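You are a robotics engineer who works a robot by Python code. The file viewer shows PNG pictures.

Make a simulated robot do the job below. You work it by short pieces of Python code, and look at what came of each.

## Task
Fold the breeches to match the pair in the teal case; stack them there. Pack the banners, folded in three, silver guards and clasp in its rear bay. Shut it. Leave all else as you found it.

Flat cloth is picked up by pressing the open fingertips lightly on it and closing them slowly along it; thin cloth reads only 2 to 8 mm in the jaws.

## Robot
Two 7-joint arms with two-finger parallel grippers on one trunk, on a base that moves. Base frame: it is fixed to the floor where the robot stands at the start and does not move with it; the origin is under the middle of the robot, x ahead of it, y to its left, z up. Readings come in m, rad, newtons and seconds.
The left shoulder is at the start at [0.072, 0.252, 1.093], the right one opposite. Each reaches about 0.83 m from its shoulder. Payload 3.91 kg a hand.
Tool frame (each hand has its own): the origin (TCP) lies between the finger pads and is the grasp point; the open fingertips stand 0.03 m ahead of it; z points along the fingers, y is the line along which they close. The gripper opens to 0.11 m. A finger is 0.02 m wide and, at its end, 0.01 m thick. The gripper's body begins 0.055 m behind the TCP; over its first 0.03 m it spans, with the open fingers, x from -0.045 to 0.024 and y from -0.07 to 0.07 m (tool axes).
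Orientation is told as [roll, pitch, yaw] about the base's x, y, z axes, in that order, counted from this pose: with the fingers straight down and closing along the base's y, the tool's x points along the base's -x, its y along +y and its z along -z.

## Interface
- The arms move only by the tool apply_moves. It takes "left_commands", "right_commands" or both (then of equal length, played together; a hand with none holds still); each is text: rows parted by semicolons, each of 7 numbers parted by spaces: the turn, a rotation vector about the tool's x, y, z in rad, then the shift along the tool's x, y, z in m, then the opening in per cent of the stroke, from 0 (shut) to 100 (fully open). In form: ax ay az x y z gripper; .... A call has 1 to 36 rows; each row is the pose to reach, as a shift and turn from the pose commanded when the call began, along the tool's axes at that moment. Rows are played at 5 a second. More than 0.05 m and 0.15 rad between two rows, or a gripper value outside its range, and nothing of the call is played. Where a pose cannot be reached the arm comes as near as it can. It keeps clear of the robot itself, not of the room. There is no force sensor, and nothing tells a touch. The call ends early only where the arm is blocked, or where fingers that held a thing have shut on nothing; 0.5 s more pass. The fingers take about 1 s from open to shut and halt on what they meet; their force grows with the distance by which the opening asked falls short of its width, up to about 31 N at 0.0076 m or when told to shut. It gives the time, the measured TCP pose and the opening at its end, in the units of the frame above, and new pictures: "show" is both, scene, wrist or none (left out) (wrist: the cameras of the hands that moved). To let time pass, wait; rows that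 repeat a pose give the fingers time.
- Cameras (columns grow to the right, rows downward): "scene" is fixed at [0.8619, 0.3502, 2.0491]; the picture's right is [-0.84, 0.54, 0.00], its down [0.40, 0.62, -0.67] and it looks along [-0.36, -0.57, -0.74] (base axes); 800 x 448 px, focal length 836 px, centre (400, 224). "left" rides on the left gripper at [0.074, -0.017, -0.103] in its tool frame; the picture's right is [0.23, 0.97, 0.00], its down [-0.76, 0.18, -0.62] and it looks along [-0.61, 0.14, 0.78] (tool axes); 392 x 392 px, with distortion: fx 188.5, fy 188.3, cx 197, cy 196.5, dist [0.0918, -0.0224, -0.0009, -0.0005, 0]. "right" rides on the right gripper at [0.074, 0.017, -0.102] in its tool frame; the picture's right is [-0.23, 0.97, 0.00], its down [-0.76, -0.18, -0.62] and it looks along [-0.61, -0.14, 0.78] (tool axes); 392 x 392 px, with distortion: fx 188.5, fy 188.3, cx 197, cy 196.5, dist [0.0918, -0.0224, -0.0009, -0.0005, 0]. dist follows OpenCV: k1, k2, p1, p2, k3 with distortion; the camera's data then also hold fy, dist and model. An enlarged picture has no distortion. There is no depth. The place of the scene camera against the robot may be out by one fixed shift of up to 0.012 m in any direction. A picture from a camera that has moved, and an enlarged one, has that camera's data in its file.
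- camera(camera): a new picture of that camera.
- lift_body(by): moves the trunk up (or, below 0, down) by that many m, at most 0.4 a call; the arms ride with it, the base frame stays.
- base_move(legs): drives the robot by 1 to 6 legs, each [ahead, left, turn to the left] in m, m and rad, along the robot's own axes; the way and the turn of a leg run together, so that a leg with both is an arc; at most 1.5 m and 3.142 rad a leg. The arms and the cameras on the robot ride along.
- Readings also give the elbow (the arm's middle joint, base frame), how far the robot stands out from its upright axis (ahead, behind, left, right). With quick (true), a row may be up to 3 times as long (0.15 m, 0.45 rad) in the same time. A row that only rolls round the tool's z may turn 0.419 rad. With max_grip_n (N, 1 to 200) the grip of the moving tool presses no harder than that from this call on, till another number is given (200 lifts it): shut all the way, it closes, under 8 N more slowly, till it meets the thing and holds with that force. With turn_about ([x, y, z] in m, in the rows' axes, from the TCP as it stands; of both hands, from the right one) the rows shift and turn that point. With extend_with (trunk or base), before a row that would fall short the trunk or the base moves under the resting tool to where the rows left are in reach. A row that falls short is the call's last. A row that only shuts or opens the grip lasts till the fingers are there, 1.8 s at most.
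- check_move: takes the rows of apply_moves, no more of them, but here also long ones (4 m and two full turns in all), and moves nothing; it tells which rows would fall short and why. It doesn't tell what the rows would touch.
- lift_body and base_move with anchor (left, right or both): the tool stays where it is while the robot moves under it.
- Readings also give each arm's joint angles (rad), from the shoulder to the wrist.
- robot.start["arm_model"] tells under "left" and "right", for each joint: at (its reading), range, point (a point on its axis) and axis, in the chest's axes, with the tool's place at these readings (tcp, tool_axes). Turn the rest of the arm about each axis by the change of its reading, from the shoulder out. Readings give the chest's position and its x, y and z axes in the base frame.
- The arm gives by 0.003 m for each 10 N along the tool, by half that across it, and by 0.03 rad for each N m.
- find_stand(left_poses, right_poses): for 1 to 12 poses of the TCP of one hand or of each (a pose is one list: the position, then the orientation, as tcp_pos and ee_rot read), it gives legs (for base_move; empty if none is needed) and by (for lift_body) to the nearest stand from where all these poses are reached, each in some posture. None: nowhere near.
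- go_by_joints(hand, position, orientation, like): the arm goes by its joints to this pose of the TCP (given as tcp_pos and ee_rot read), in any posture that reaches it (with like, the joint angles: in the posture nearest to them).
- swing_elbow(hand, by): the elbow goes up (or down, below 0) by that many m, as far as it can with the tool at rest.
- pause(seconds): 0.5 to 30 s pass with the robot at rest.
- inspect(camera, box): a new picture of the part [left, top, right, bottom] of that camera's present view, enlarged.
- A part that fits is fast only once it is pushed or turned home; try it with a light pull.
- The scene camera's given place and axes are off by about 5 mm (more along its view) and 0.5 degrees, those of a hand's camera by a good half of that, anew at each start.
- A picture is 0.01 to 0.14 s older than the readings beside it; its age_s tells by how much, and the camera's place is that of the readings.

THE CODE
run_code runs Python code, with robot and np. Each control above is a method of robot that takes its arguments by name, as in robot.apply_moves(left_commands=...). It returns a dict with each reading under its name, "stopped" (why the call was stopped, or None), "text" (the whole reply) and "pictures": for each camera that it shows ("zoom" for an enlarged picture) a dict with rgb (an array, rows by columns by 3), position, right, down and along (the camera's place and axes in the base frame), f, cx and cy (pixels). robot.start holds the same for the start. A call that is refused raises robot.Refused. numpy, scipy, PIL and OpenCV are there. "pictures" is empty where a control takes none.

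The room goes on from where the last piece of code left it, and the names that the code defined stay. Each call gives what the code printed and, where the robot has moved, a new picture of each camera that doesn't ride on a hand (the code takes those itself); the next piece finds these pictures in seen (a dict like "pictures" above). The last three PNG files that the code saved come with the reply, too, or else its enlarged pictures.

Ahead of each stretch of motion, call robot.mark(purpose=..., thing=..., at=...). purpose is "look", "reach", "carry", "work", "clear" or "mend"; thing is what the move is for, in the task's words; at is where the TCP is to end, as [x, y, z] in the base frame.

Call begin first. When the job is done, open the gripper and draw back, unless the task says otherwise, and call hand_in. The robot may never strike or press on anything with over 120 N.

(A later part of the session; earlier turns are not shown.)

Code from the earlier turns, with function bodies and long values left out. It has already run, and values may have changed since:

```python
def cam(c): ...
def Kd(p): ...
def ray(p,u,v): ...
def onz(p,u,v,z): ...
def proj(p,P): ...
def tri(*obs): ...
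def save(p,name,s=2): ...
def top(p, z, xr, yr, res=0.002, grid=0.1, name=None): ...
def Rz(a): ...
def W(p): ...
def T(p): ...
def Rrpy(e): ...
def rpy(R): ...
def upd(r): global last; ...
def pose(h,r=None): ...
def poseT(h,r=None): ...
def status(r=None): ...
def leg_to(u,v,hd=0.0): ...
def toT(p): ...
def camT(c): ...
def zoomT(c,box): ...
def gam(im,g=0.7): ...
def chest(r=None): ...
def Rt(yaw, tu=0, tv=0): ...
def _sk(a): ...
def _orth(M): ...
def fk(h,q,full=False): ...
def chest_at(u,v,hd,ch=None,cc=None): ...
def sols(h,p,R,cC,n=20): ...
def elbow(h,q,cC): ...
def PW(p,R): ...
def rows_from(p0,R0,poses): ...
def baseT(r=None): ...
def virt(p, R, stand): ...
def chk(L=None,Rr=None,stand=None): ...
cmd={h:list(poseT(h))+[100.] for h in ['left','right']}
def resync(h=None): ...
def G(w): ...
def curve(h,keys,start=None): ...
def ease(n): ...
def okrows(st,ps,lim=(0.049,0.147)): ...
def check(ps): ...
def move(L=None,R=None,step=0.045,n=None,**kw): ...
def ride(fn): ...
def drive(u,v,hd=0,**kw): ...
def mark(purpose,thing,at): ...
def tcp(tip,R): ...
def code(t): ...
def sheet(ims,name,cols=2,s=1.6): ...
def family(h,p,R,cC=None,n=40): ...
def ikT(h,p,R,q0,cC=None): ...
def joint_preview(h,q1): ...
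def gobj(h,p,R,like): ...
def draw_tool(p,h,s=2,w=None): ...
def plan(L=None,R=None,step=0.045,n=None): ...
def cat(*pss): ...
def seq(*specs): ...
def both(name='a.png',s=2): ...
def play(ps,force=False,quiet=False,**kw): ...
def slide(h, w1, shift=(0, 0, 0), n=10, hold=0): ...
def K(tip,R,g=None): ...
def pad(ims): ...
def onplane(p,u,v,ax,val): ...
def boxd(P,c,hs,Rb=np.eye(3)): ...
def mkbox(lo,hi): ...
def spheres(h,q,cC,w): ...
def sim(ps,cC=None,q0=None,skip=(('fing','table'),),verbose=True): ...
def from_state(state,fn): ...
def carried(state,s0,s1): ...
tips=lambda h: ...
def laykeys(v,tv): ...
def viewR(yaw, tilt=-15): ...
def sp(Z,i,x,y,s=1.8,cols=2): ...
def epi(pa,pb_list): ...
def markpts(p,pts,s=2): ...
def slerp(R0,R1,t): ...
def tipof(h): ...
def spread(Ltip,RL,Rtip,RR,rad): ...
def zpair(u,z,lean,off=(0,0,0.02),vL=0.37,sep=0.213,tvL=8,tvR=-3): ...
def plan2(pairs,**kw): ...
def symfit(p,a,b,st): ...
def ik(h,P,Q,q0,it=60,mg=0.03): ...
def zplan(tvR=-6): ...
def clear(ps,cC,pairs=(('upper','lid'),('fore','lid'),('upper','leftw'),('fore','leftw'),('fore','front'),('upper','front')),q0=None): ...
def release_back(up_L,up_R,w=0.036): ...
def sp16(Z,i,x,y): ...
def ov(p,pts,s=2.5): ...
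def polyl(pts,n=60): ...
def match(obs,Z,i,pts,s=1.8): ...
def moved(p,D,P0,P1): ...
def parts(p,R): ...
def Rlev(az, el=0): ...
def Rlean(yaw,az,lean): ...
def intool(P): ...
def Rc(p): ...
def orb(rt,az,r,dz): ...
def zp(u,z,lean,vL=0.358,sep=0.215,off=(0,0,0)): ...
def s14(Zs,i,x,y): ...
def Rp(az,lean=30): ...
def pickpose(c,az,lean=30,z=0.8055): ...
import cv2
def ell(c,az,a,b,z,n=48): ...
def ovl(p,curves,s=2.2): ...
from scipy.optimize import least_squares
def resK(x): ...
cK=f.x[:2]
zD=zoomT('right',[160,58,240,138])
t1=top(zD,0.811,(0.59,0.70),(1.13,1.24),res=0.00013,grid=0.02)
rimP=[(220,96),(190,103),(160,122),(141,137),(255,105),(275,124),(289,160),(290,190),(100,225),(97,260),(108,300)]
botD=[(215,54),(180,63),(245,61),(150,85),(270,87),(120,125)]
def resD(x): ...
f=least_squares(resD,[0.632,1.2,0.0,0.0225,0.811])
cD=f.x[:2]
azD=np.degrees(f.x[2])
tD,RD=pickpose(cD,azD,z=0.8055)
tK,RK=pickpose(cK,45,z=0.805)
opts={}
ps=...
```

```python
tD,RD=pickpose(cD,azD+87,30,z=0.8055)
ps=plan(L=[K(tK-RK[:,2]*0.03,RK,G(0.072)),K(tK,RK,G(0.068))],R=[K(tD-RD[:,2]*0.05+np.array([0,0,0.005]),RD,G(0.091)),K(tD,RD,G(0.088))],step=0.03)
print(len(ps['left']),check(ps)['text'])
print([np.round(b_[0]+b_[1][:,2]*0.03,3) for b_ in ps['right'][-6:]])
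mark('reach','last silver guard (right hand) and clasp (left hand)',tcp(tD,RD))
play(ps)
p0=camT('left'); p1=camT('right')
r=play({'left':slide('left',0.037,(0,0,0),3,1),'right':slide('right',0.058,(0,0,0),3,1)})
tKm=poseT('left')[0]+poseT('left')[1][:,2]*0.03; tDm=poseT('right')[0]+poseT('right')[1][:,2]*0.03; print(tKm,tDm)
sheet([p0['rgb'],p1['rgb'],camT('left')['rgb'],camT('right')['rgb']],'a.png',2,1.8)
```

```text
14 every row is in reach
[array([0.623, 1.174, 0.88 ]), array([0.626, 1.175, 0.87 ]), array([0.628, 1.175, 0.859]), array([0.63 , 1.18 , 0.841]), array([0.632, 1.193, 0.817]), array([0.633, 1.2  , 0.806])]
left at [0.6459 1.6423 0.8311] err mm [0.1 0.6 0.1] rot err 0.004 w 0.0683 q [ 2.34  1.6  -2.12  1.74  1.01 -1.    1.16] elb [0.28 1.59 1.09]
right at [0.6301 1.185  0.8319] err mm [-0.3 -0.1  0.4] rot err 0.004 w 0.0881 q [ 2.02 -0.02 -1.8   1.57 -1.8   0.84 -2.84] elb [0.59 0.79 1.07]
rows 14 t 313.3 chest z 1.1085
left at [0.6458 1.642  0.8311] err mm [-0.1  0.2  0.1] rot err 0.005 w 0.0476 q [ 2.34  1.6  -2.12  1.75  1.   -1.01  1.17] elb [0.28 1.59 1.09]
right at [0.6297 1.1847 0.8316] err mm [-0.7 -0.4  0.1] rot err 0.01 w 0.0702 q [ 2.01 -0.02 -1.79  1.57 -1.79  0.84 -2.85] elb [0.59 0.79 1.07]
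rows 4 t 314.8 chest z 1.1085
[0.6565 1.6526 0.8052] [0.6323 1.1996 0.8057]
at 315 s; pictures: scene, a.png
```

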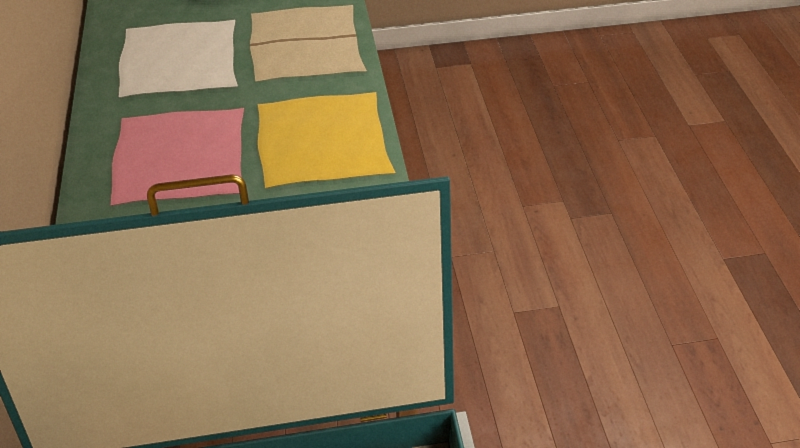

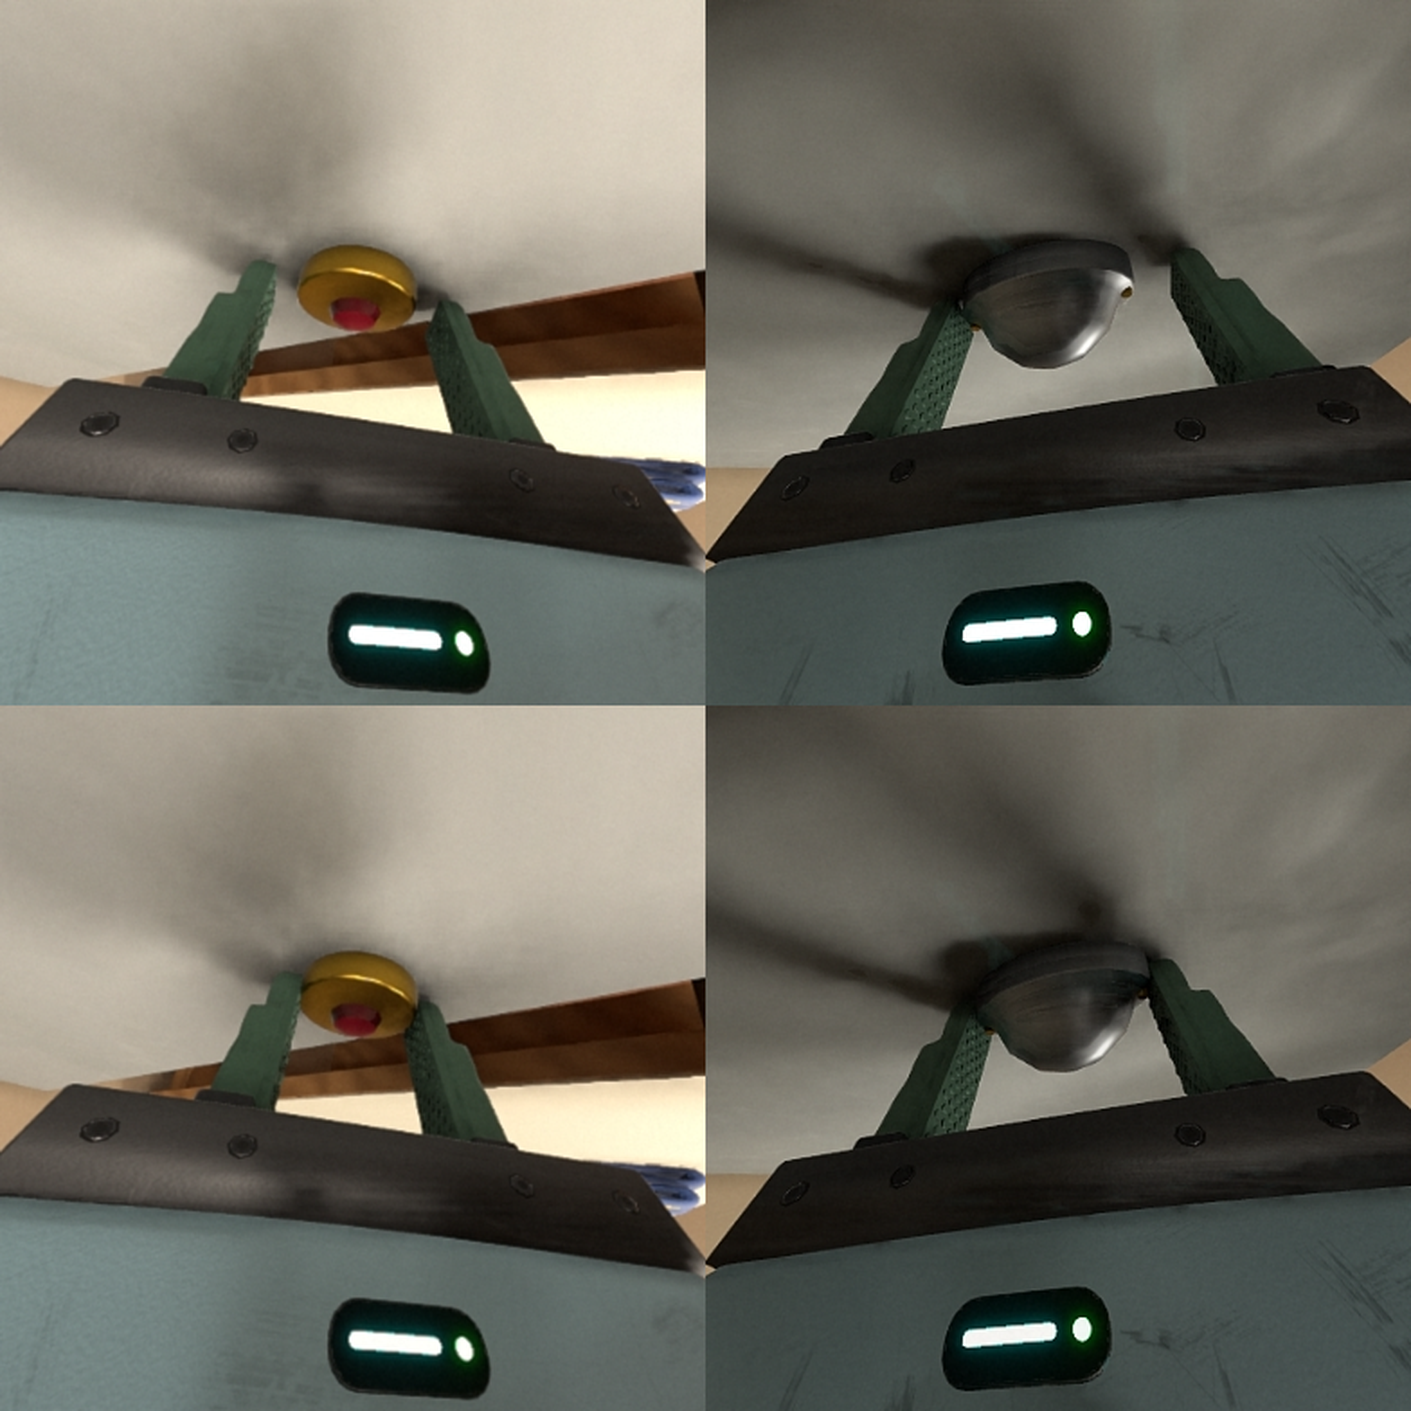

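```python
gK=cmd['left'][2]; gD=cmd['right'][2]
s_now=tuple(float(x) for x in baseT())
S3=(0.325,0.62,-3); S4=(0.26,0.55,-60)
RPD=Rp(3); prePD=np.array([1.02,0.35,0.965])
RPK=Rp(-72); prePK=np.array([0.865,0.17,0.965])
stR=carried({'right':[tcp(prePD,RPD),RPD,gD]},S3,s_now)['right']
stL=carried({'left':[tcp(prePK,RPK),RPK,gK]},S4,s_now)['left']
tipR=stR[0]+stR[1][:,2]*0.03; tipL=stL[0]+stL[1][:,2]*0.03; print(tipL,tipR)
ps=plan(L=[K(tK+np.array([0,-0.01,0.07]),RK),K([0.77,1.50,0.945],slerp(RK,stL[1],0.5)),K(tipL,stL[1])],R=[K(tD+np.array([0.005,-0.012,0.07]),RD),K([0.77,1.01,0.945],slerp(RD,stR[1],0.5)),K(tipR,stR[1])],step=0.042)
print(len(ps['left']),check(ps)['text']); sim(ps)
endst={h:list(ps[h][-1]) for h in ps}
st3=carried(endst,s_now,S3); print({h:np.round(st3[h][0],3) for h in st3})
qR=np.array([2.2,0.3,-1.6,1.1,-1.8,1.1,-1.8])
cC3=chest_at(*S3)
tPD=np.array([1.06,0.342,0.8125])
sim({'right':[st3['right'],[tcp(tPD,RPD),RPD,gD]]},cC=cC3)
```

```text
[0.8246 1.3375 0.965 ] [0.8992 0.77   0.965 ]
16 every row is in reach
  left ikerr 0.000 close: [('cam-table', (0.079, 0)), ('body-table', (0.085, 0)), ('wrist-table', (0.096, 0))] elb end [0.46 1.53 1.16] q end [ 2.44  1.01 -1.87  1.7   1.5  -1.08  0.51] lim [0.48 0.92 0.47 0.67 1.36 0.76 1.87]
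  right ikerr 0.000 close: [('cam-table', (0.084, 0)), ('body-table', (0.091, 0)), ('wrist-table', (0.101, 0))] elb end [0.54 0.58 1.15] q end [ 2.31  0.64 -1.75  1.39 -1.72  1.14 -2.45] lim [0.66 0.39 0.79 0.78 1.1  0.87 0.14]
{'left': array([0.959, 0.924, 0.991]), 'right': array([1.005, 0.349, 0.991])}
  right ikerr 0.000 close: [('body-leftw', (0.014, 1)), ('fing-rear', (0.025, 1)), ('fing-leftw', (0.036, 1))] elb end [0.68 0.21 1.08] q end [ 2.07  0.52 -1.82  1.12 -1.79  0.87 -2.51] lim [0.64 0.92 0.74 1.09 1.07 0.87 0.49]
at 315 s; pictures: scene
```

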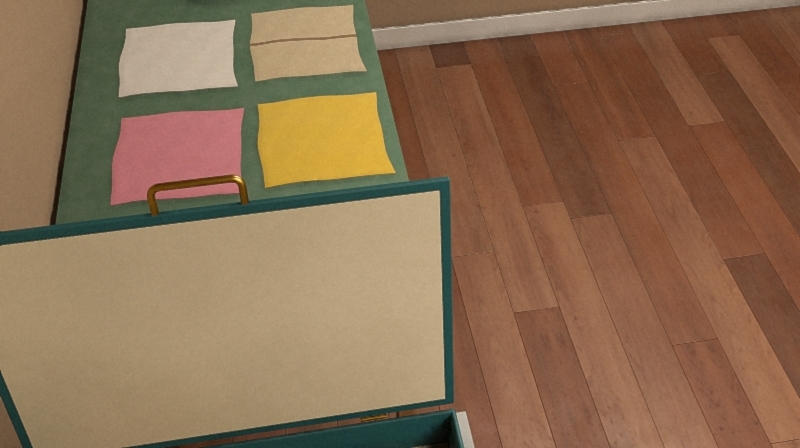

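```python
mark('carry','last silver guard and clasp to the rear bay',tcp(tPD,RPD))
play(ps)
drive(*S3)
pl=camT('left'); pr=camT('right')
c=np.array([1.055,0.342])
sheet([cv2.resize(pl['rgb'],(862,862)),ovl(pr,[ell(c,93,0.035,0.0225,0.8055),ell([1.054,0.238],86,0.045,0.029,0.8185),np.array([[0.9,0.424,0.906],[1.097,0.424,0.906],[1.097,0.2,0.906]]),np.array([[0.9,0.424,0.8055],[1.097,0.424,0.8055],[1.097,0.1,0.8055]])],2.2)],'a.png',2,1)
```

```text
left at [0.81   1.3414 0.9906] err mm [-0.   0.7 -0.4] rot err 0.004 w 0.0476 q [ 2.43  1.01 -1.86  1.7   1.5  -1.08  0.51] elb [0.46 1.53 1.16]
right at [0.8847 0.7694 0.9908] err mm [ 0.4  0.9 -0.2] rot err 0.005 w 0.0702 q [ 2.31  0.64 -1.76  1.38 -1.72  1.14 -2.44] elb [0.54 0.58 1.16]
rows 16 t 318.5 chest z 1.1092
left T [0.9626 0.9303 0.9906] rpy [ -0.2 -29.9 -14.3] w 0.0476 q [ 2.43  1.01 -1.86  1.7   1.5  -1.08  0.51] elb [0.617 1.129 1.157]
right T [1.0139 0.3558 0.9915] rpy [ -0.1 -30.    3.5] w 0.0702 q [ 2.31  0.64 -1.76  1.38 -1.71  1.13 -2.44] elb [0.662 0.179 1.156]
t 322.4 base T [0.3309 0.6193] hd -2.5 chest [0.385  0.6202 1.1091] trunk [-0.363, 0.151] out [0.72, 0.3, 0.59, 0.5]
at 322 s; pictures: scene, a.png
```

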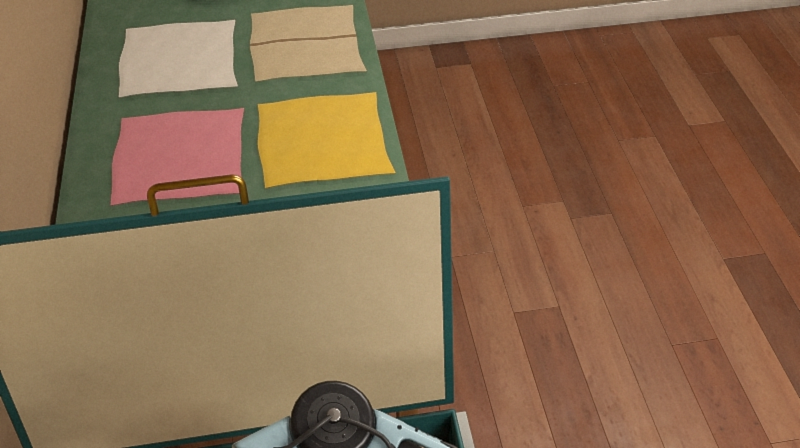

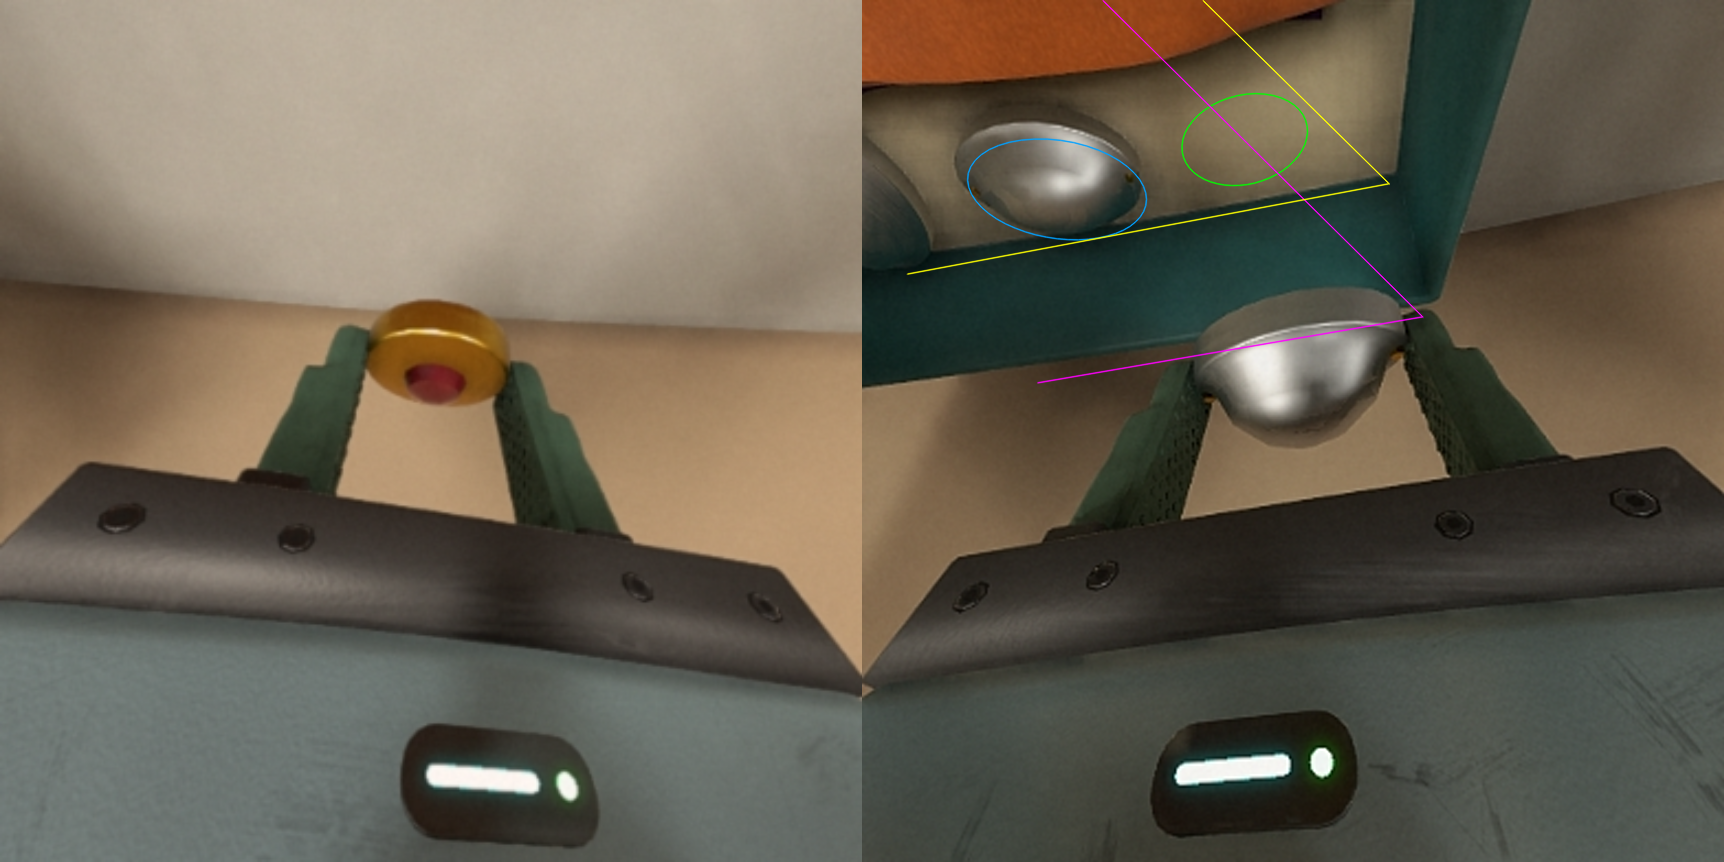

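```python
resync()
c=np.array([1.053,0.343])
tPD=np.array([c[0]+0.005,c[1],0.8135])
ps=plan(R=[K(tPD+np.array([-0.014,0.0,0.07]),RPD),K(tPD+np.array([-0.001,0,0.018]),RPD),K(tPD,RPD)],step=0.028)
print(len(ps['right']),check(ps)['text']); sim(ps)
mark('carry','last silver guard to the rear bay',tcp(tPD,RPD))
play(ps)
print(poseT('right')[0]+poseT('right')[1][:,2]*0.03)
pr=camT('right'); save(pr['rgb'],'a.png')
```

```text
7 every row is in reach
  right ikerr 0.000 close: [('body-leftw', (0.013, 6)), ('fing-rear', (0.027, 6)), ('fing-leftw', (0.035, 6))] elb end [0.68 0.2  1.08] q end [ 2.06  0.56 -1.83  1.18 -1.82  0.87 -2.47] lim [0.67 0.96 0.74 1.13 1.04 0.9  0.53]
right at [1.0436 0.3405 0.8387] err mm [ 0.6 -1.7 -0.8] rot err 0.004 w 0.0702 q [ 2.04  0.56 -1.8   1.17 -1.83  0.88 -2.47] elb [0.68 0.2  1.08]
rows 7 t 324.3 chest z 1.1089
[1.0585 0.3412 0.8127]
at 324 s; pictures: scene, a.png
```

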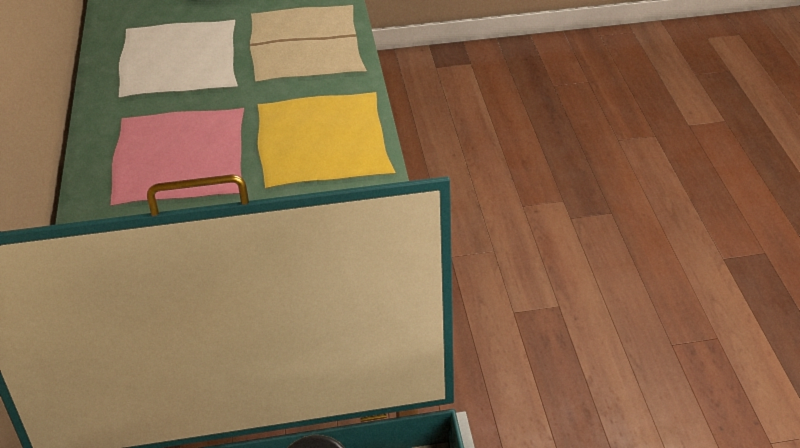

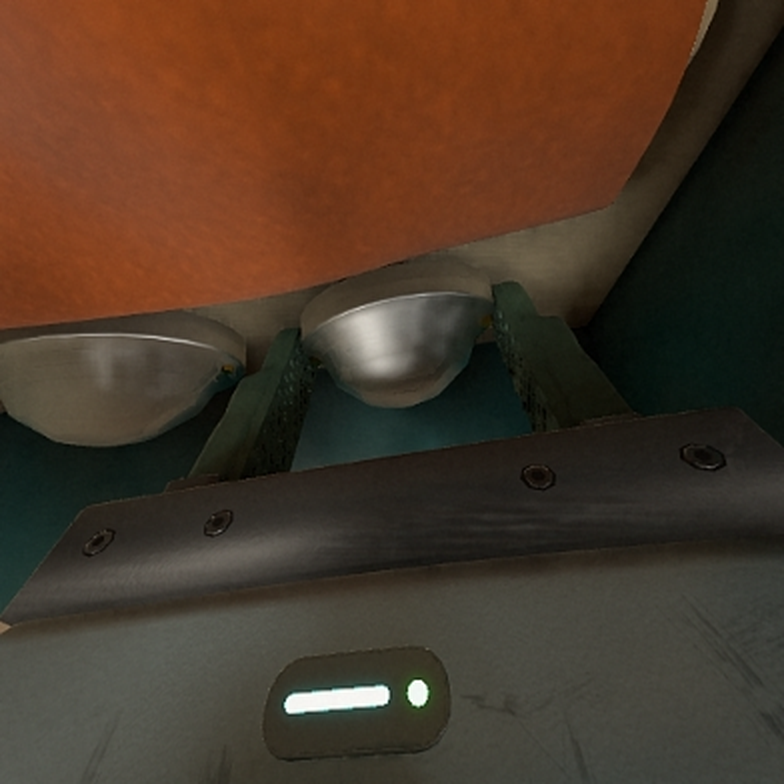

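```python
S4=(0.24,0.50,-60); cC4=chest_at(*S4)
s_now=tuple(float(x) for x in baseT())
def robT(x,y,z,s=None):
    s=s or s_now; h=np.radians(s[2]); return np.array([s[0]+x*np.cos(h)-y*np.sin(h),s[1]+x*np.sin(h)+y*np.cos(h),z])
tPD2=tPD-np.array([0,0,0.002])
RT_=Rp(s_now[2],22); tT=robT(0.44,-0.15,0.985)
s0=dict(R=[K(tPD2,RPD)],n=1)
s1=dict(R=[K(tPD2,RPD,G(0.081))],n=2)
s2=dict(R=[K(tPD2-RPD[:,2]*0.035+np.array([0,0,0.01]),RPD,G(0.082)),K([1.0,0.345,0.935],RPD),K([0.90,0.39,0.98],Rp(0,26)),K(tT,RT_)])
ps=seq(s0,s1,s2)
print(tT,len(ps['right']),check(ps)['text']); sim(ps)
endst={'right':list(ps['right'][-1]),'left':list(cmd['left'])}
qR=np.array([2.3,0.9,-1.6,2.2,-1.6,1.4,-1.6])
for f in (0,0.2,0.4,0.55,0.7,0.85,1.0):
    s_=tuple(a_+(b_-a_)*f for a_,b_ in zip(s_now,S4))
    st_=carried(endst,s_now,s_); print(f,np.round(st_['left'][0],3),np.round(st_['right'][0],3))
    sim({'right':[st_['right']]*6},cC=chest_at(*s_))
```

```text
[0.7641 0.45   0.985 ] 14 every row is in reach
  right ikerr 0.000 close: [('body-leftw', (0.013, 2)), ('fing-leftw', (0.023, 2)), ('fing-rear', (0.026, 2))] elb end [0.63 0.15 1.2 ] q end [ 2.5   0.75 -1.68  2.3  -1.62  1.49 -1.59] lim [0.47 0.96 0.76 0.21 1.02 0.52 0.53]
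0 [0.963 0.93  0.991] [0.753 0.451 1.013]
  right ikerr 0.000 close: [('fing-leftw', (0.079, 0)), ('upper-lid', (0.133, 5)), ('fore-lid', (0.133, 5))] elb end [0.63 0.15 1.19] q end [ 2.49  0.75 -1.65  2.3  -1.61  1.51 -1.59] lim [0.47 1.15 0.92 0.22 1.25 0.49 1.41]
0.2 [0.994 0.774 0.991] [0.693 0.346 1.013]
  right ikerr 0.000 close: [('upper-lid', (0.062, 0)), ('fore-lid', (0.062, 0)), ('fing-leftw', (0.082, 0))] elb end [0.51 0.08 1.19] q end [ 2.49  0.75 -1.65  2.3  -1.61  1.51 -1.59] lim [0.47 1.15 0.92 0.22 1.25 0.49 1.41]
0.4 [0.998 0.611 0.991] [0.617 0.251 1.013]
  right ikerr 0.000 close: [('upper-lid', (0.049, 0)), ('fore-lid', (0.049, 0)), ('fing-front', (0.143, 0))] elb end [0.38 0.02 1.19] q end [ 2.49  0.75 -1.65  2.3  -1.61  1.51 -1.59] lim [0.47 1.15 0.92 0.22 1.25 0.49 1.41]
0.55 [0.982 0.487 0.991] [0.552 0.189 1.013]
  right ikerr 0.000 close: [('fing-front', (0.091, 5)), ('fore-lid', (0.104, 5)), ('fing-lid', (0.121, 5))] elb end [ 0.29 -0.    1.19] q end [ 2.49  0.75 -1.65  2.3  -1.61  1.51 -1.59] lim [0.47 1.15 0.92 0.22 1.25 0.49 1.41]
0.7 [0.95  0.365 0.991] [0.48  0.135 1.013]
  right ikerr 0.000 close: [('fing-lid', (0.072, 5)), ('fing-front', (0.078, 5)), ('body-lid', (0.088, 0))] elb end [ 0.19 -0.01  1.19] q end [ 2.49  0.75 -1.65  2.3  -1.61  1.51 -1.59] lim [0.47 1.15 0.92 0.22 1.25 0.49 1.41]
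0.85 [0.903 0.247 0.991] [0.404 0.089 1.013]
  right ikerr 0.000 close: [('fing-front', (0.079, 0)), ('fing-lid', (0.091, 5)), ('body-lid', (0.101, 5))] elb end [ 0.1  -0.01  1.19] q end [ 2.49  0.75 -1.65  2.3  -1.61  1.51 -1.59] lim [0.47 1.15 0.92 0.22 1.25 0.49 1.41]
1.0 [0.842 0.134 0.991] [0.324 0.054 1.013]
  right ikerr 0.000 close: [('fing-lid', (0.102, 0)), ('body-lid', (0.113, 0)), ('fing-front', (0.122, 5))] elb end [ 0.   -0.    1.19] q end [ 2.49  0.75 -1.65  2.3  -1.61  1.51 -1.59] lim [0.47 1.15 0.92 0.22 1.25 0.49 1.41]
at 324 s; pictures: scene
```

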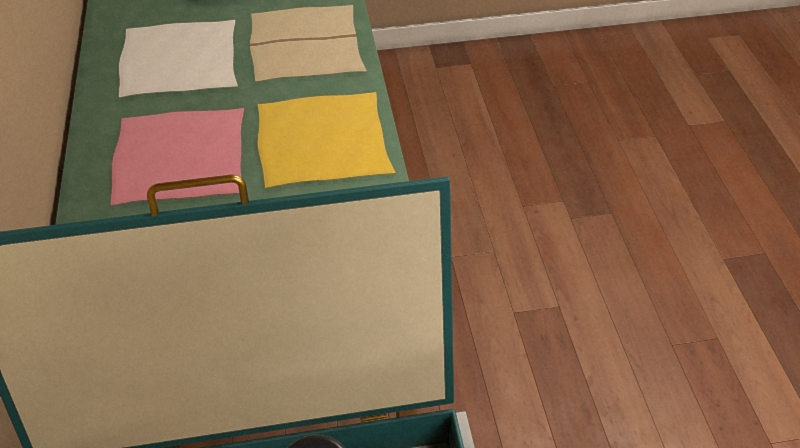

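```python
HV,HZ=0.025,0.91
def Rlid(az,p,sgn):
    a,pp=np.radians(az),np.radians(p)
    z_=np.array([np.cos(a)*np.cos(pp),np.sin(a)*np.cos(pp),-np.sin(pp)])
    up_=np.array([np.cos(a)*np.sin(pp),np.sin(a)*np.sin(pp),np.cos(pp)])
    y_=sgn*up_; return np.c_[np.cross(y_,z_),y_,z_]
def lidpose(phi,rad=0.443,ub=0.80,sgn=1,phi0=107):
    f=(phi0-phi)/phi0
    az=np.interp(f,[0,0.35,0.7,1],[-80,-88,-102,-102]); p=np.interp(f,[0,0.3,0.7,1],[-8,-2,12,30])
    R=Rlid(az,p,sgn); bar=np.array([ub,HV+rad*np.cos(np.radians(phi)),HZ+rad*np.sin(np.radians(phi))])
    return bar+R[:,2]*0.012,R
ps_keep=ps
qs=np.array([2.1,0.4,-1.7,1.1,1.7,-0.9,-0.2])
for sgn in (1,-1):
    rowsL=[]
    R0=Rp(-75); t0=np.array([0.88,0.16,0.96]); t1,R1=lidpose(107,sgn=sgn); t1b=t1-R1[:,2]*0.09
    for f in np.linspace(0,1,14): 
        R_=slerp(R0,R1,f); rowsL.append([tcp(t0+(t1b-t0)*f,R_),R_,30.])
    for phi in np.linspace(107,0,24):
        t_,R_=lidpose(phi,sgn=sgn); rowsL.append([tcp(t_,R_),R_,30.])
    q=qs.copy(); print('sgn',sgn,'x axis',np.round(R1[:,0],2))
    for i,(p_,R_,g_) in enumerate(rowsL):
        q,e=ikT('left',p_,R_,q,cC4)
        if i in (0,7,13,14,18,22,26,30,34,37): print(i,np.round(q,2),round(e,4))
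    sim({'left':rowsL[14:]},cC=cC4,q0={'left':qs} if False else None)
```

```text
sgn 1 x axis [0.98 0.17 0.  ]
0 [ 2.42  1.15 -1.82  1.7   1.55 -1.1   0.31] 0.0001
7 [ 2.61  0.99 -1.78  1.87  0.9  -0.96  0.18] 0.0
13 [ 2.64  0.8  -1.77  1.56  0.49 -0.42 -0.19] 0.0001
14 [ 2.62  0.51 -1.86  1.1   0.6  -0.21 -0.23] 0.0002
18 [ 2.94  0.89 -2.03  1.59  1.05 -0.26 -0.58] 0.0003
22 [ 2.94  1.32 -1.79  1.92  1.59 -0.51 -1.22] 0.0001
26 [ 2.94  1.72 -1.68  2.08  2.05 -0.79 -1.72] 0.0
30 [ 2.93  2.08 -1.71  2.13  2.29 -1.11 -2.11] 0.0
34 [ 2.85  2.35 -1.8   2.16  2.19 -1.3  -2.37] 0.0
37 [ 2.8   2.46 -2.    2.14  2.01 -1.28 -2.56] 0.0
  left ikerr 0.000 close: [('fing-handle', (-0.014, 0)), ('fing-lid', (0.009, 0)), ('body-lid', (0.021, 0))] elb end [0.61 0.83 0.93] q end [ 2.8   2.46 -2.    2.14  2.01 -1.28 -2.56] lim [0.03 0.11 0.45 0.35 0.58 0.7  0.44]
sgn -1 x axis [-0.98 -0.17  0.  ]
0 [ 2.42  1.15 -1.82  1.7   1.55 -1.1   0.31] 0.0001
7 [ 2.46  1.09 -1.62  1.62  1.8  -0.67  0.92] 0.0001
13 [ 2.38  0.8  -1.38  1.56  0.64 -0.52  2.58] 0.0001
14 [ 2.44  0.53 -1.49  1.1   0.81 -0.33  2.42] 0.0001
18 [ 2.62  0.93 -1.56  1.59  1.13 -0.45  2.27] 0.0002
22 [ 2.73  1.33 -1.55  1.92  1.56 -0.56  1.92] 0.0001
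26 [ 2.75  1.72 -1.51  2.08  2.08 -0.77  1.4 ] 0.0
30 [ 2.78  2.07 -1.62  2.13  2.35 -1.05  0.97] 0.0
34 [ 2.71  2.33 -1.76  2.16  2.26 -1.21  0.71] 0.0
37 [ 2.67  2.41 -1.98  2.14  2.09 -1.18  0.53] 0.0
  left ikerr 0.000 close: [('fing-handle', (-0.014, 0)), ('fing-lid', (0.009, 0)), ('fing-leftw', (0.021, 23))] elb end [0.61 0.84 0.94] q end [ 2.77  2.44 -1.99  2.14  2.03 -1.26  0.57] lim [0.08 0.12 0.57 0.35 0.56 0.72 0.51]
at 324 s; pictures: none, as the robot has not moved
```

```python
mark('clear','last silver guard',tcp(tT,RT_))
play(ps_keep)
pr=camT('right'); zb=zoomT('right',[30,20,300,290])
sheet([pr['rgb'],zb['rgb']],'a.png',2,2.2)
S4=(0.245,0.50,-57); cC4=chest_at(*S4)
mark('carry','clasp to the rear bay',tcp(np.array([0.885,0.078,0.812]),RPK))
drive(*S4)
pl=camT('left')
cK2=np.array([0.886,0.081])
save(ovl(pl,[ell(cK2,0,0.0245,0.0245,0.8055),ell([0.972,0.081],10,0.035,0.0225,0.8185)],1.2),'b.png')
```

```text
right at [0.7526 0.4497 1.0124] err mm [-0.2 -0.8 -0.4] rot err 0.005 w 0.0811 q [ 2.52  0.75 -1.7   2.31 -1.62  1.47 -1.58] elb [0.62 0.15 1.2 ]
rows 14 t 327.4 chest z 1.1088
left T [0.8676 0.1732 0.9904] rpy [ -0.2 -29.8 -68.2] w 0.0476 q [ 2.43  1.01 -1.86  1.7   1.5  -1.08  0.51] elb [0.825 0.57  1.157]
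right T [0.3565 0.0601 1.0122] rpy [  0.2 -22.  -56.6] w 0.0811 q [ 2.52  0.76 -1.7   2.3  -1.62  1.47 -1.59] elb [ 0.037 -0.011  1.204]
t 330.3 base T [0.2485 0.4986] hd -56.3 chest [0.2768 0.4574 1.1089] trunk [-0.363, 0.151] out [0.65, 0.3, 0.59, 0.52]
at 330 s; pictures: scene, a.png, b.png
```

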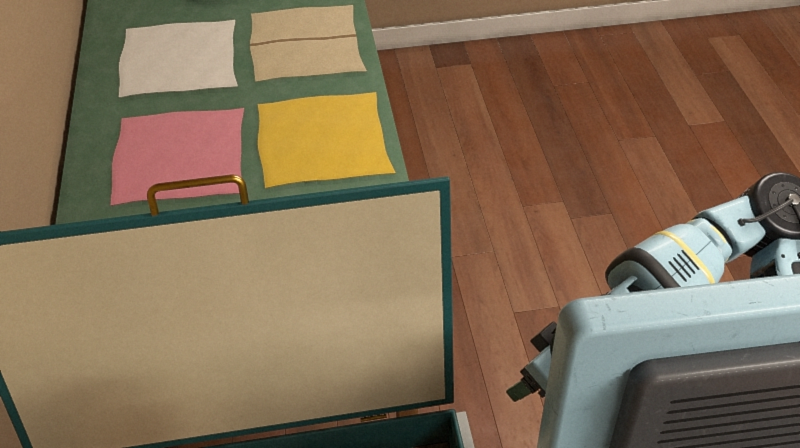

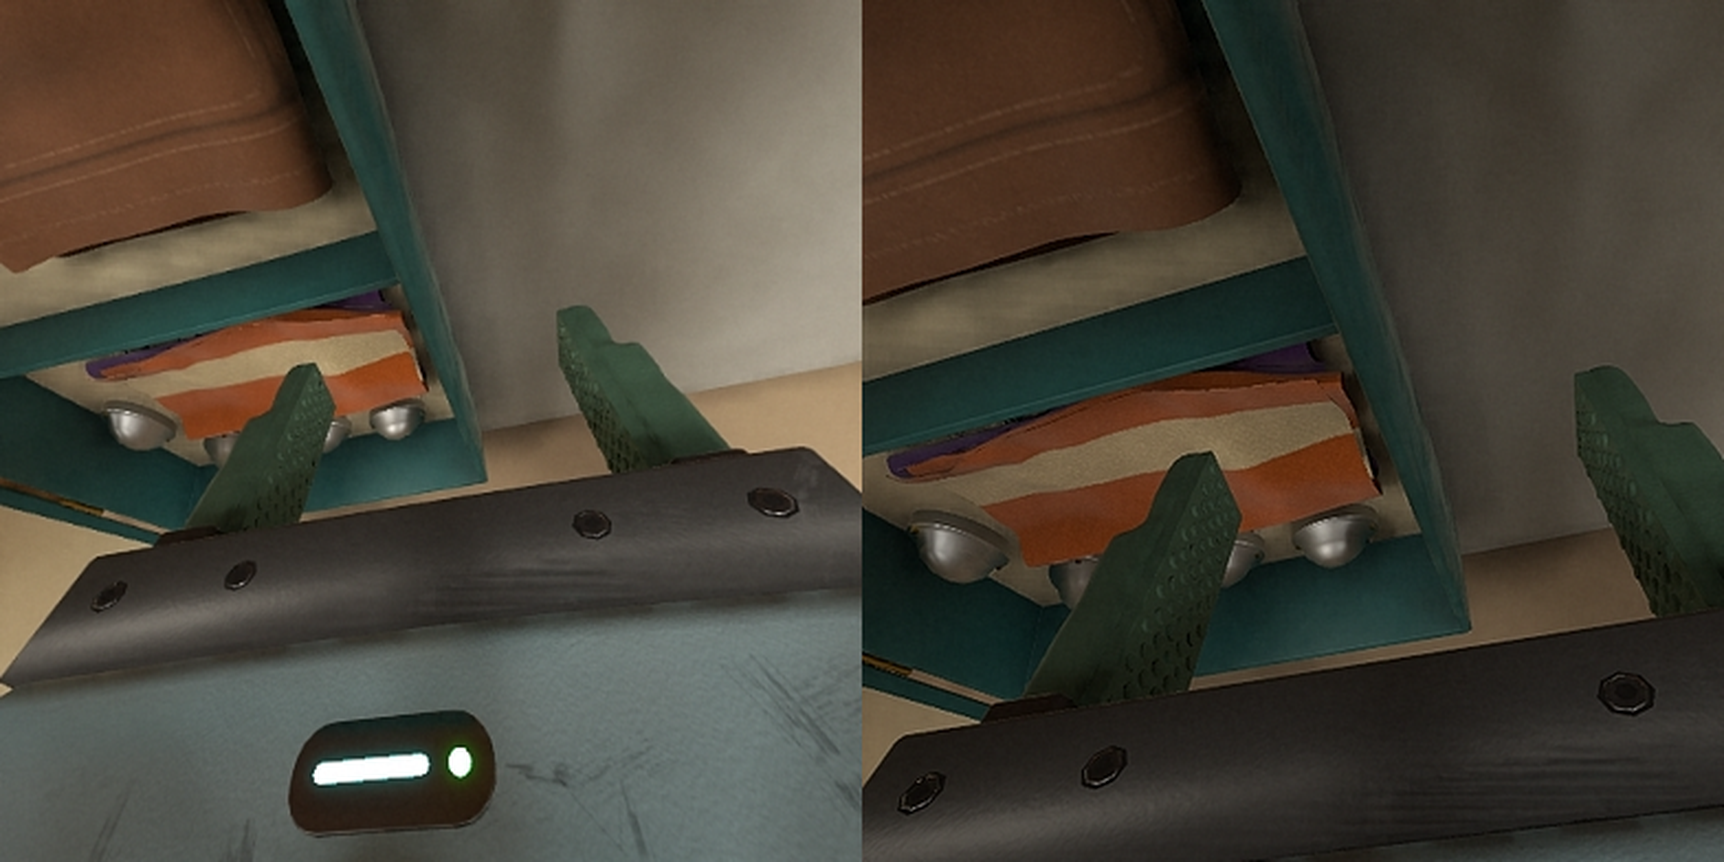

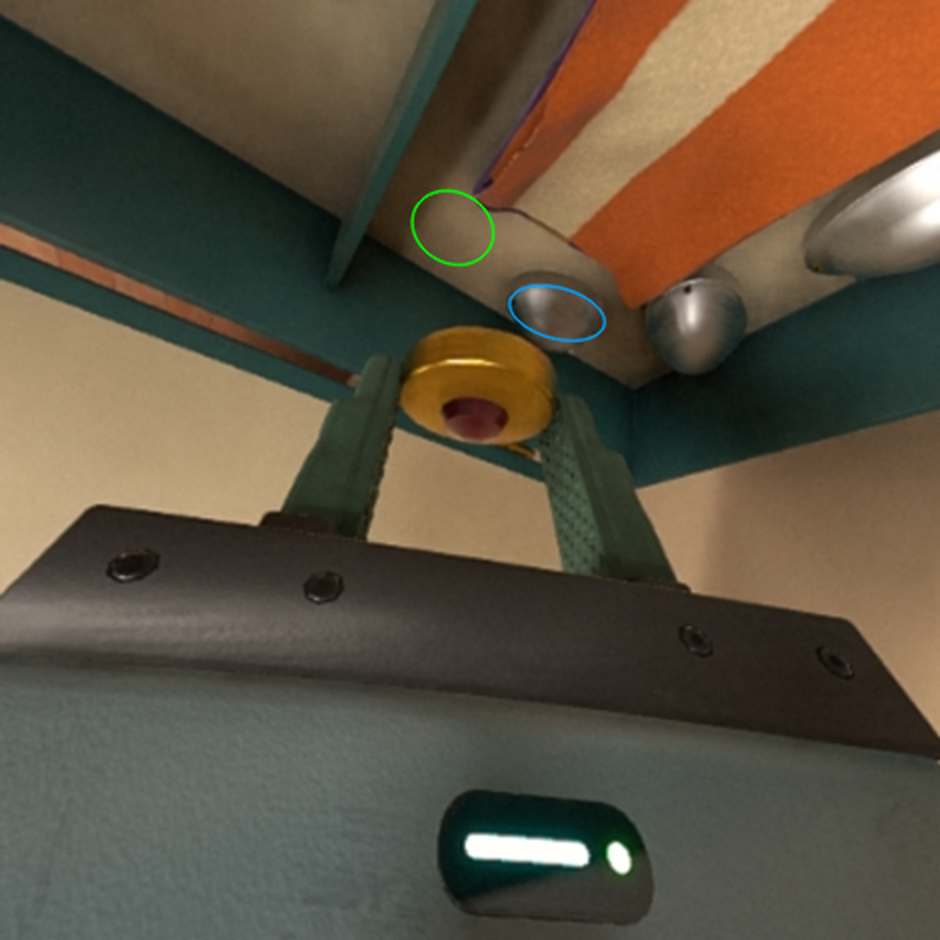

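```python
resync()
az=-80; RP=Rp(az); c=np.array([0.886,0.080])
tP=np.array([c[0]+0.005*np.cos(np.radians(az)),c[1]+0.005*np.sin(np.radians(az)),0.8118])
ps=plan(L=[K(tP+np.array([-0.002,0.018,0.075]),RP),K(tP+np.array([0,0.001,0.018]),RP),K(tP,RP)],step=0.028)
print(len(ps['left']),check(ps)['text']); sim(ps)
mark('carry','clasp to the rear bay',tcp(tP,RP))
play(ps)
print(poseT('left')[0]+poseT('left')[1][:,2]*0.03)
pl=camT('left'); save(pl['rgb'],'a.png')
zs=zoomT('scene',[120,150,280,240]); save(zs['rgb'],'b.png')
```

```text
8 every row is in reach
  left ikerr 0.000 close: [('fing-div', (0.011, 7)), ('cam-div', (0.018, 7)), ('body-div', (0.023, 7))] elb end [0.81 0.47 1.09] q end [ 2.08  0.74 -1.87  1.26  1.6  -0.76  0.12] lim [0.56 1.15 0.7  0.86 1.25 0.95 2.53]
left at [0.8837 0.0889 0.8385] err mm [-0.5 -1.   0.7] rot err 0.004 w 0.0476 q [ 2.08  0.75 -1.85  1.26  1.59 -0.77  0.12] elb [0.81 0.48 1.08]
rows 8 t 332.2 chest z 1.1074
[0.8862 0.074  0.8125]
at 332 s; pictures: scene, a.png, b.png
```

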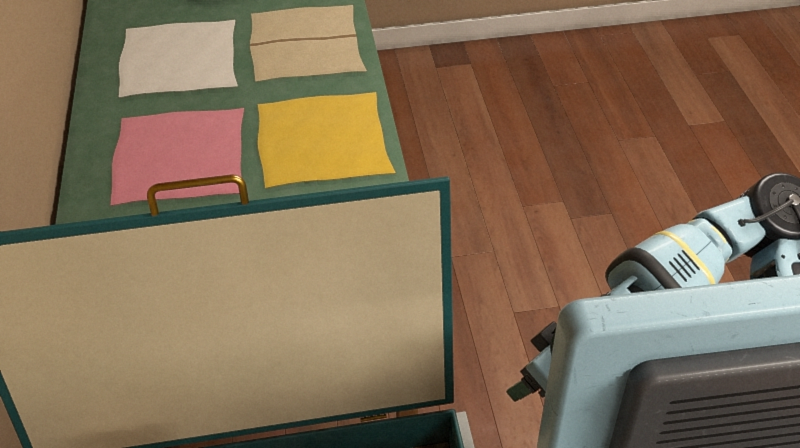

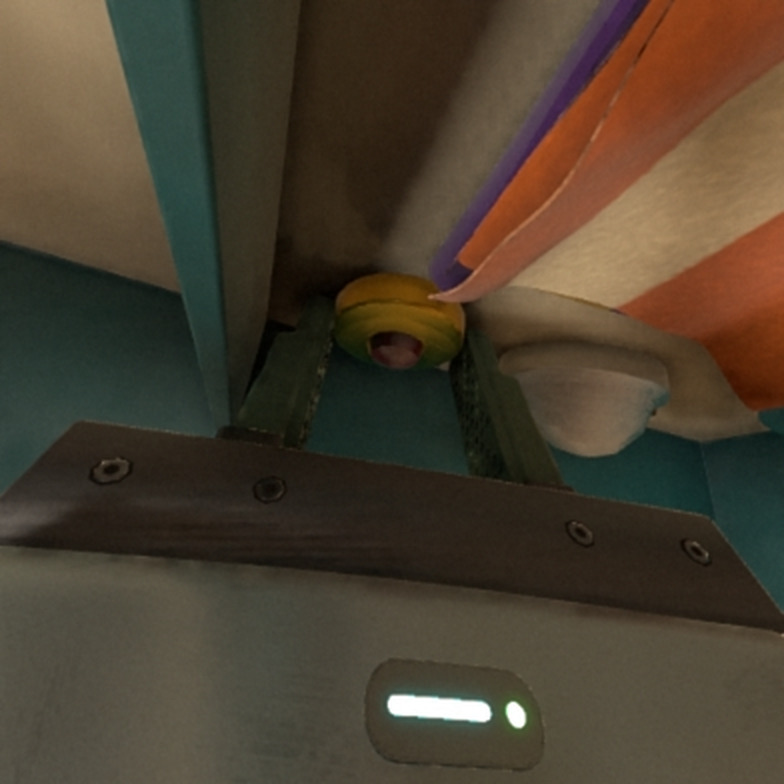

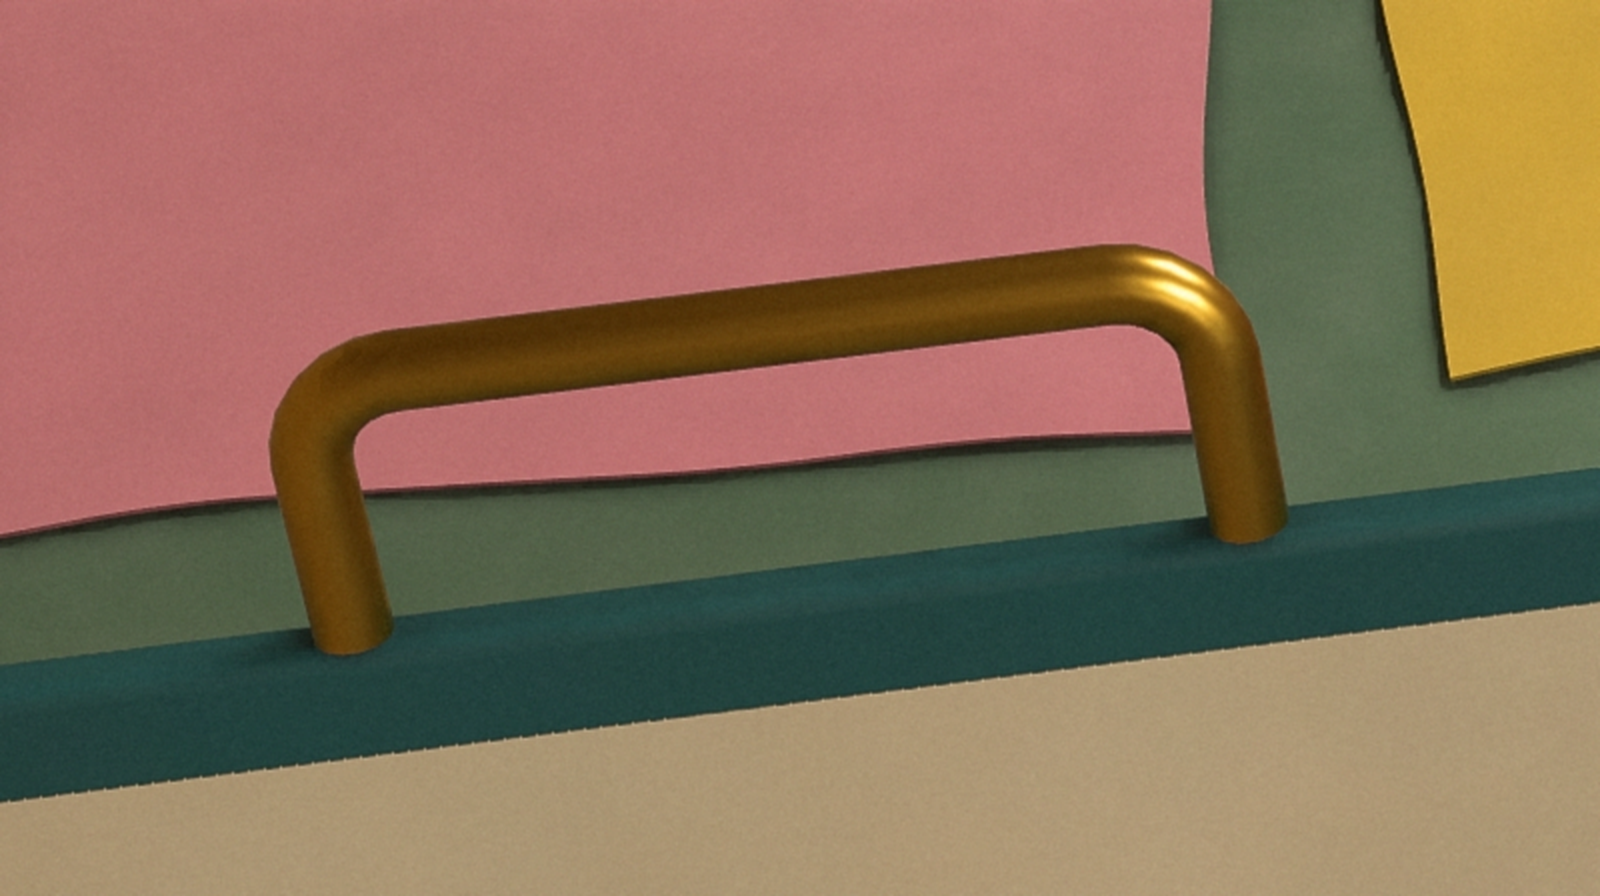

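```python
t1,R1=lidpose(107,sgn=1)
Rm=slerp(RP,R1,0.12); tm=np.array([0.875,0.17,1.02])
s1=dict(L=[K(tP,RP,G(0.059))],n=2)
s2=dict(L=[K(tP+np.array([0,0.006,0.04]),RP,G(0.06)),K([0.882,0.12,0.93],RP,G(0.055)),K(tm,Rm,G(0.05))])
ps=seq(s1,s2)
print(len(ps['left']),check(ps)['text']); sim(ps)
mark('clear','clasp',tcp(tm,Rm))
play(ps)
pl=camT('left'); 
sheet([pl['rgb']],'a.png',1,2.6)
```

```text
9 every row is in reach
  left ikerr 0.000 close: [('fing-div', (0.002, 1)), ('cam-div', (0.018, 1)), ('fing-rightw', (0.021, 1))] elb end [0.82 0.6  1.16] q end [ 2.5   1.11 -1.8   1.78  1.49 -1.07  0.17] lim [0.47 1.15 0.71 0.74 1.25 0.93 2.82]
left at [0.8683 0.1868 1.0444] err mm [-0.6 -0.3  0.5] rot err 0.004 w 0.0503 q [ 2.48  1.11 -1.79  1.78  1.48 -1.07  0.17] elb [0.82 0.6  1.16]
rows 9 t 334.5 chest z 1.1093
at 335 s; pictures: scene, a.png
```

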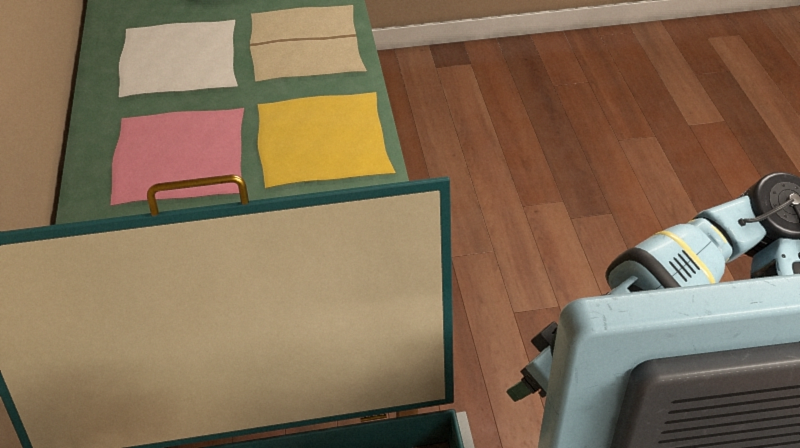

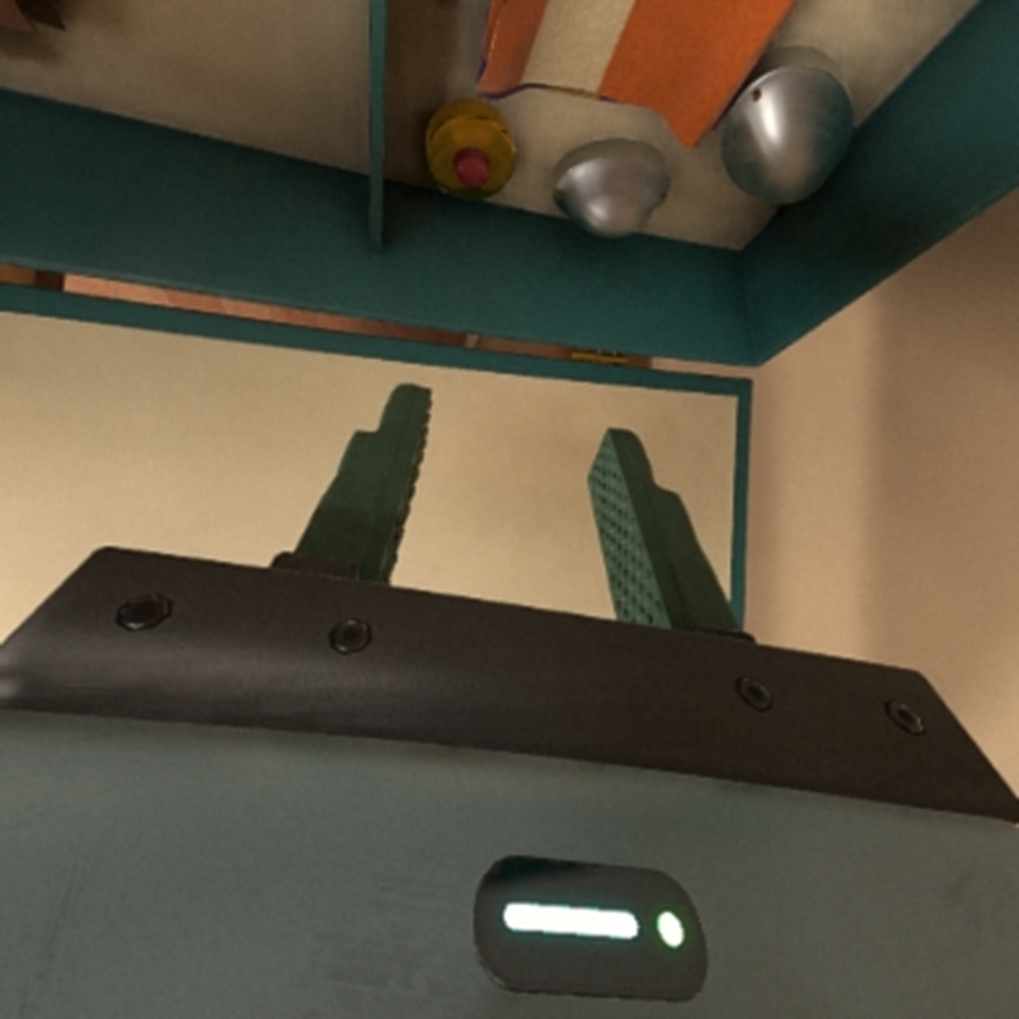

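```python
zh=zoomT('left',[205,110,300,165]); zsh=zoomT('scene',[340,385,480,448])
print(zh['rgb'].shape,zsh['rgb'].shape,zs['rgb'].shape)
import PIL.Image as I_
I_.fromarray(cv2.resize(zh['rgb'],None,fx=3,fy=3,interpolation=cv2.INTER_CUBIC)).save('a.png')
I_.fromarray(cv2.resize(zsh['rgb'],None,fx=1.5,fy=1.5,interpolation=cv2.INTER_CUBIC)).save('b.png')
print(zh['position'],zsh['position'])
```

```text
(392, 392, 3) (448, 800, 3) (448, 800, 3)
[0.8323 0.3037 1.0805] [0.6565 0.6591 2.0491]
at 335 s; pictures: a.png, b.png
```

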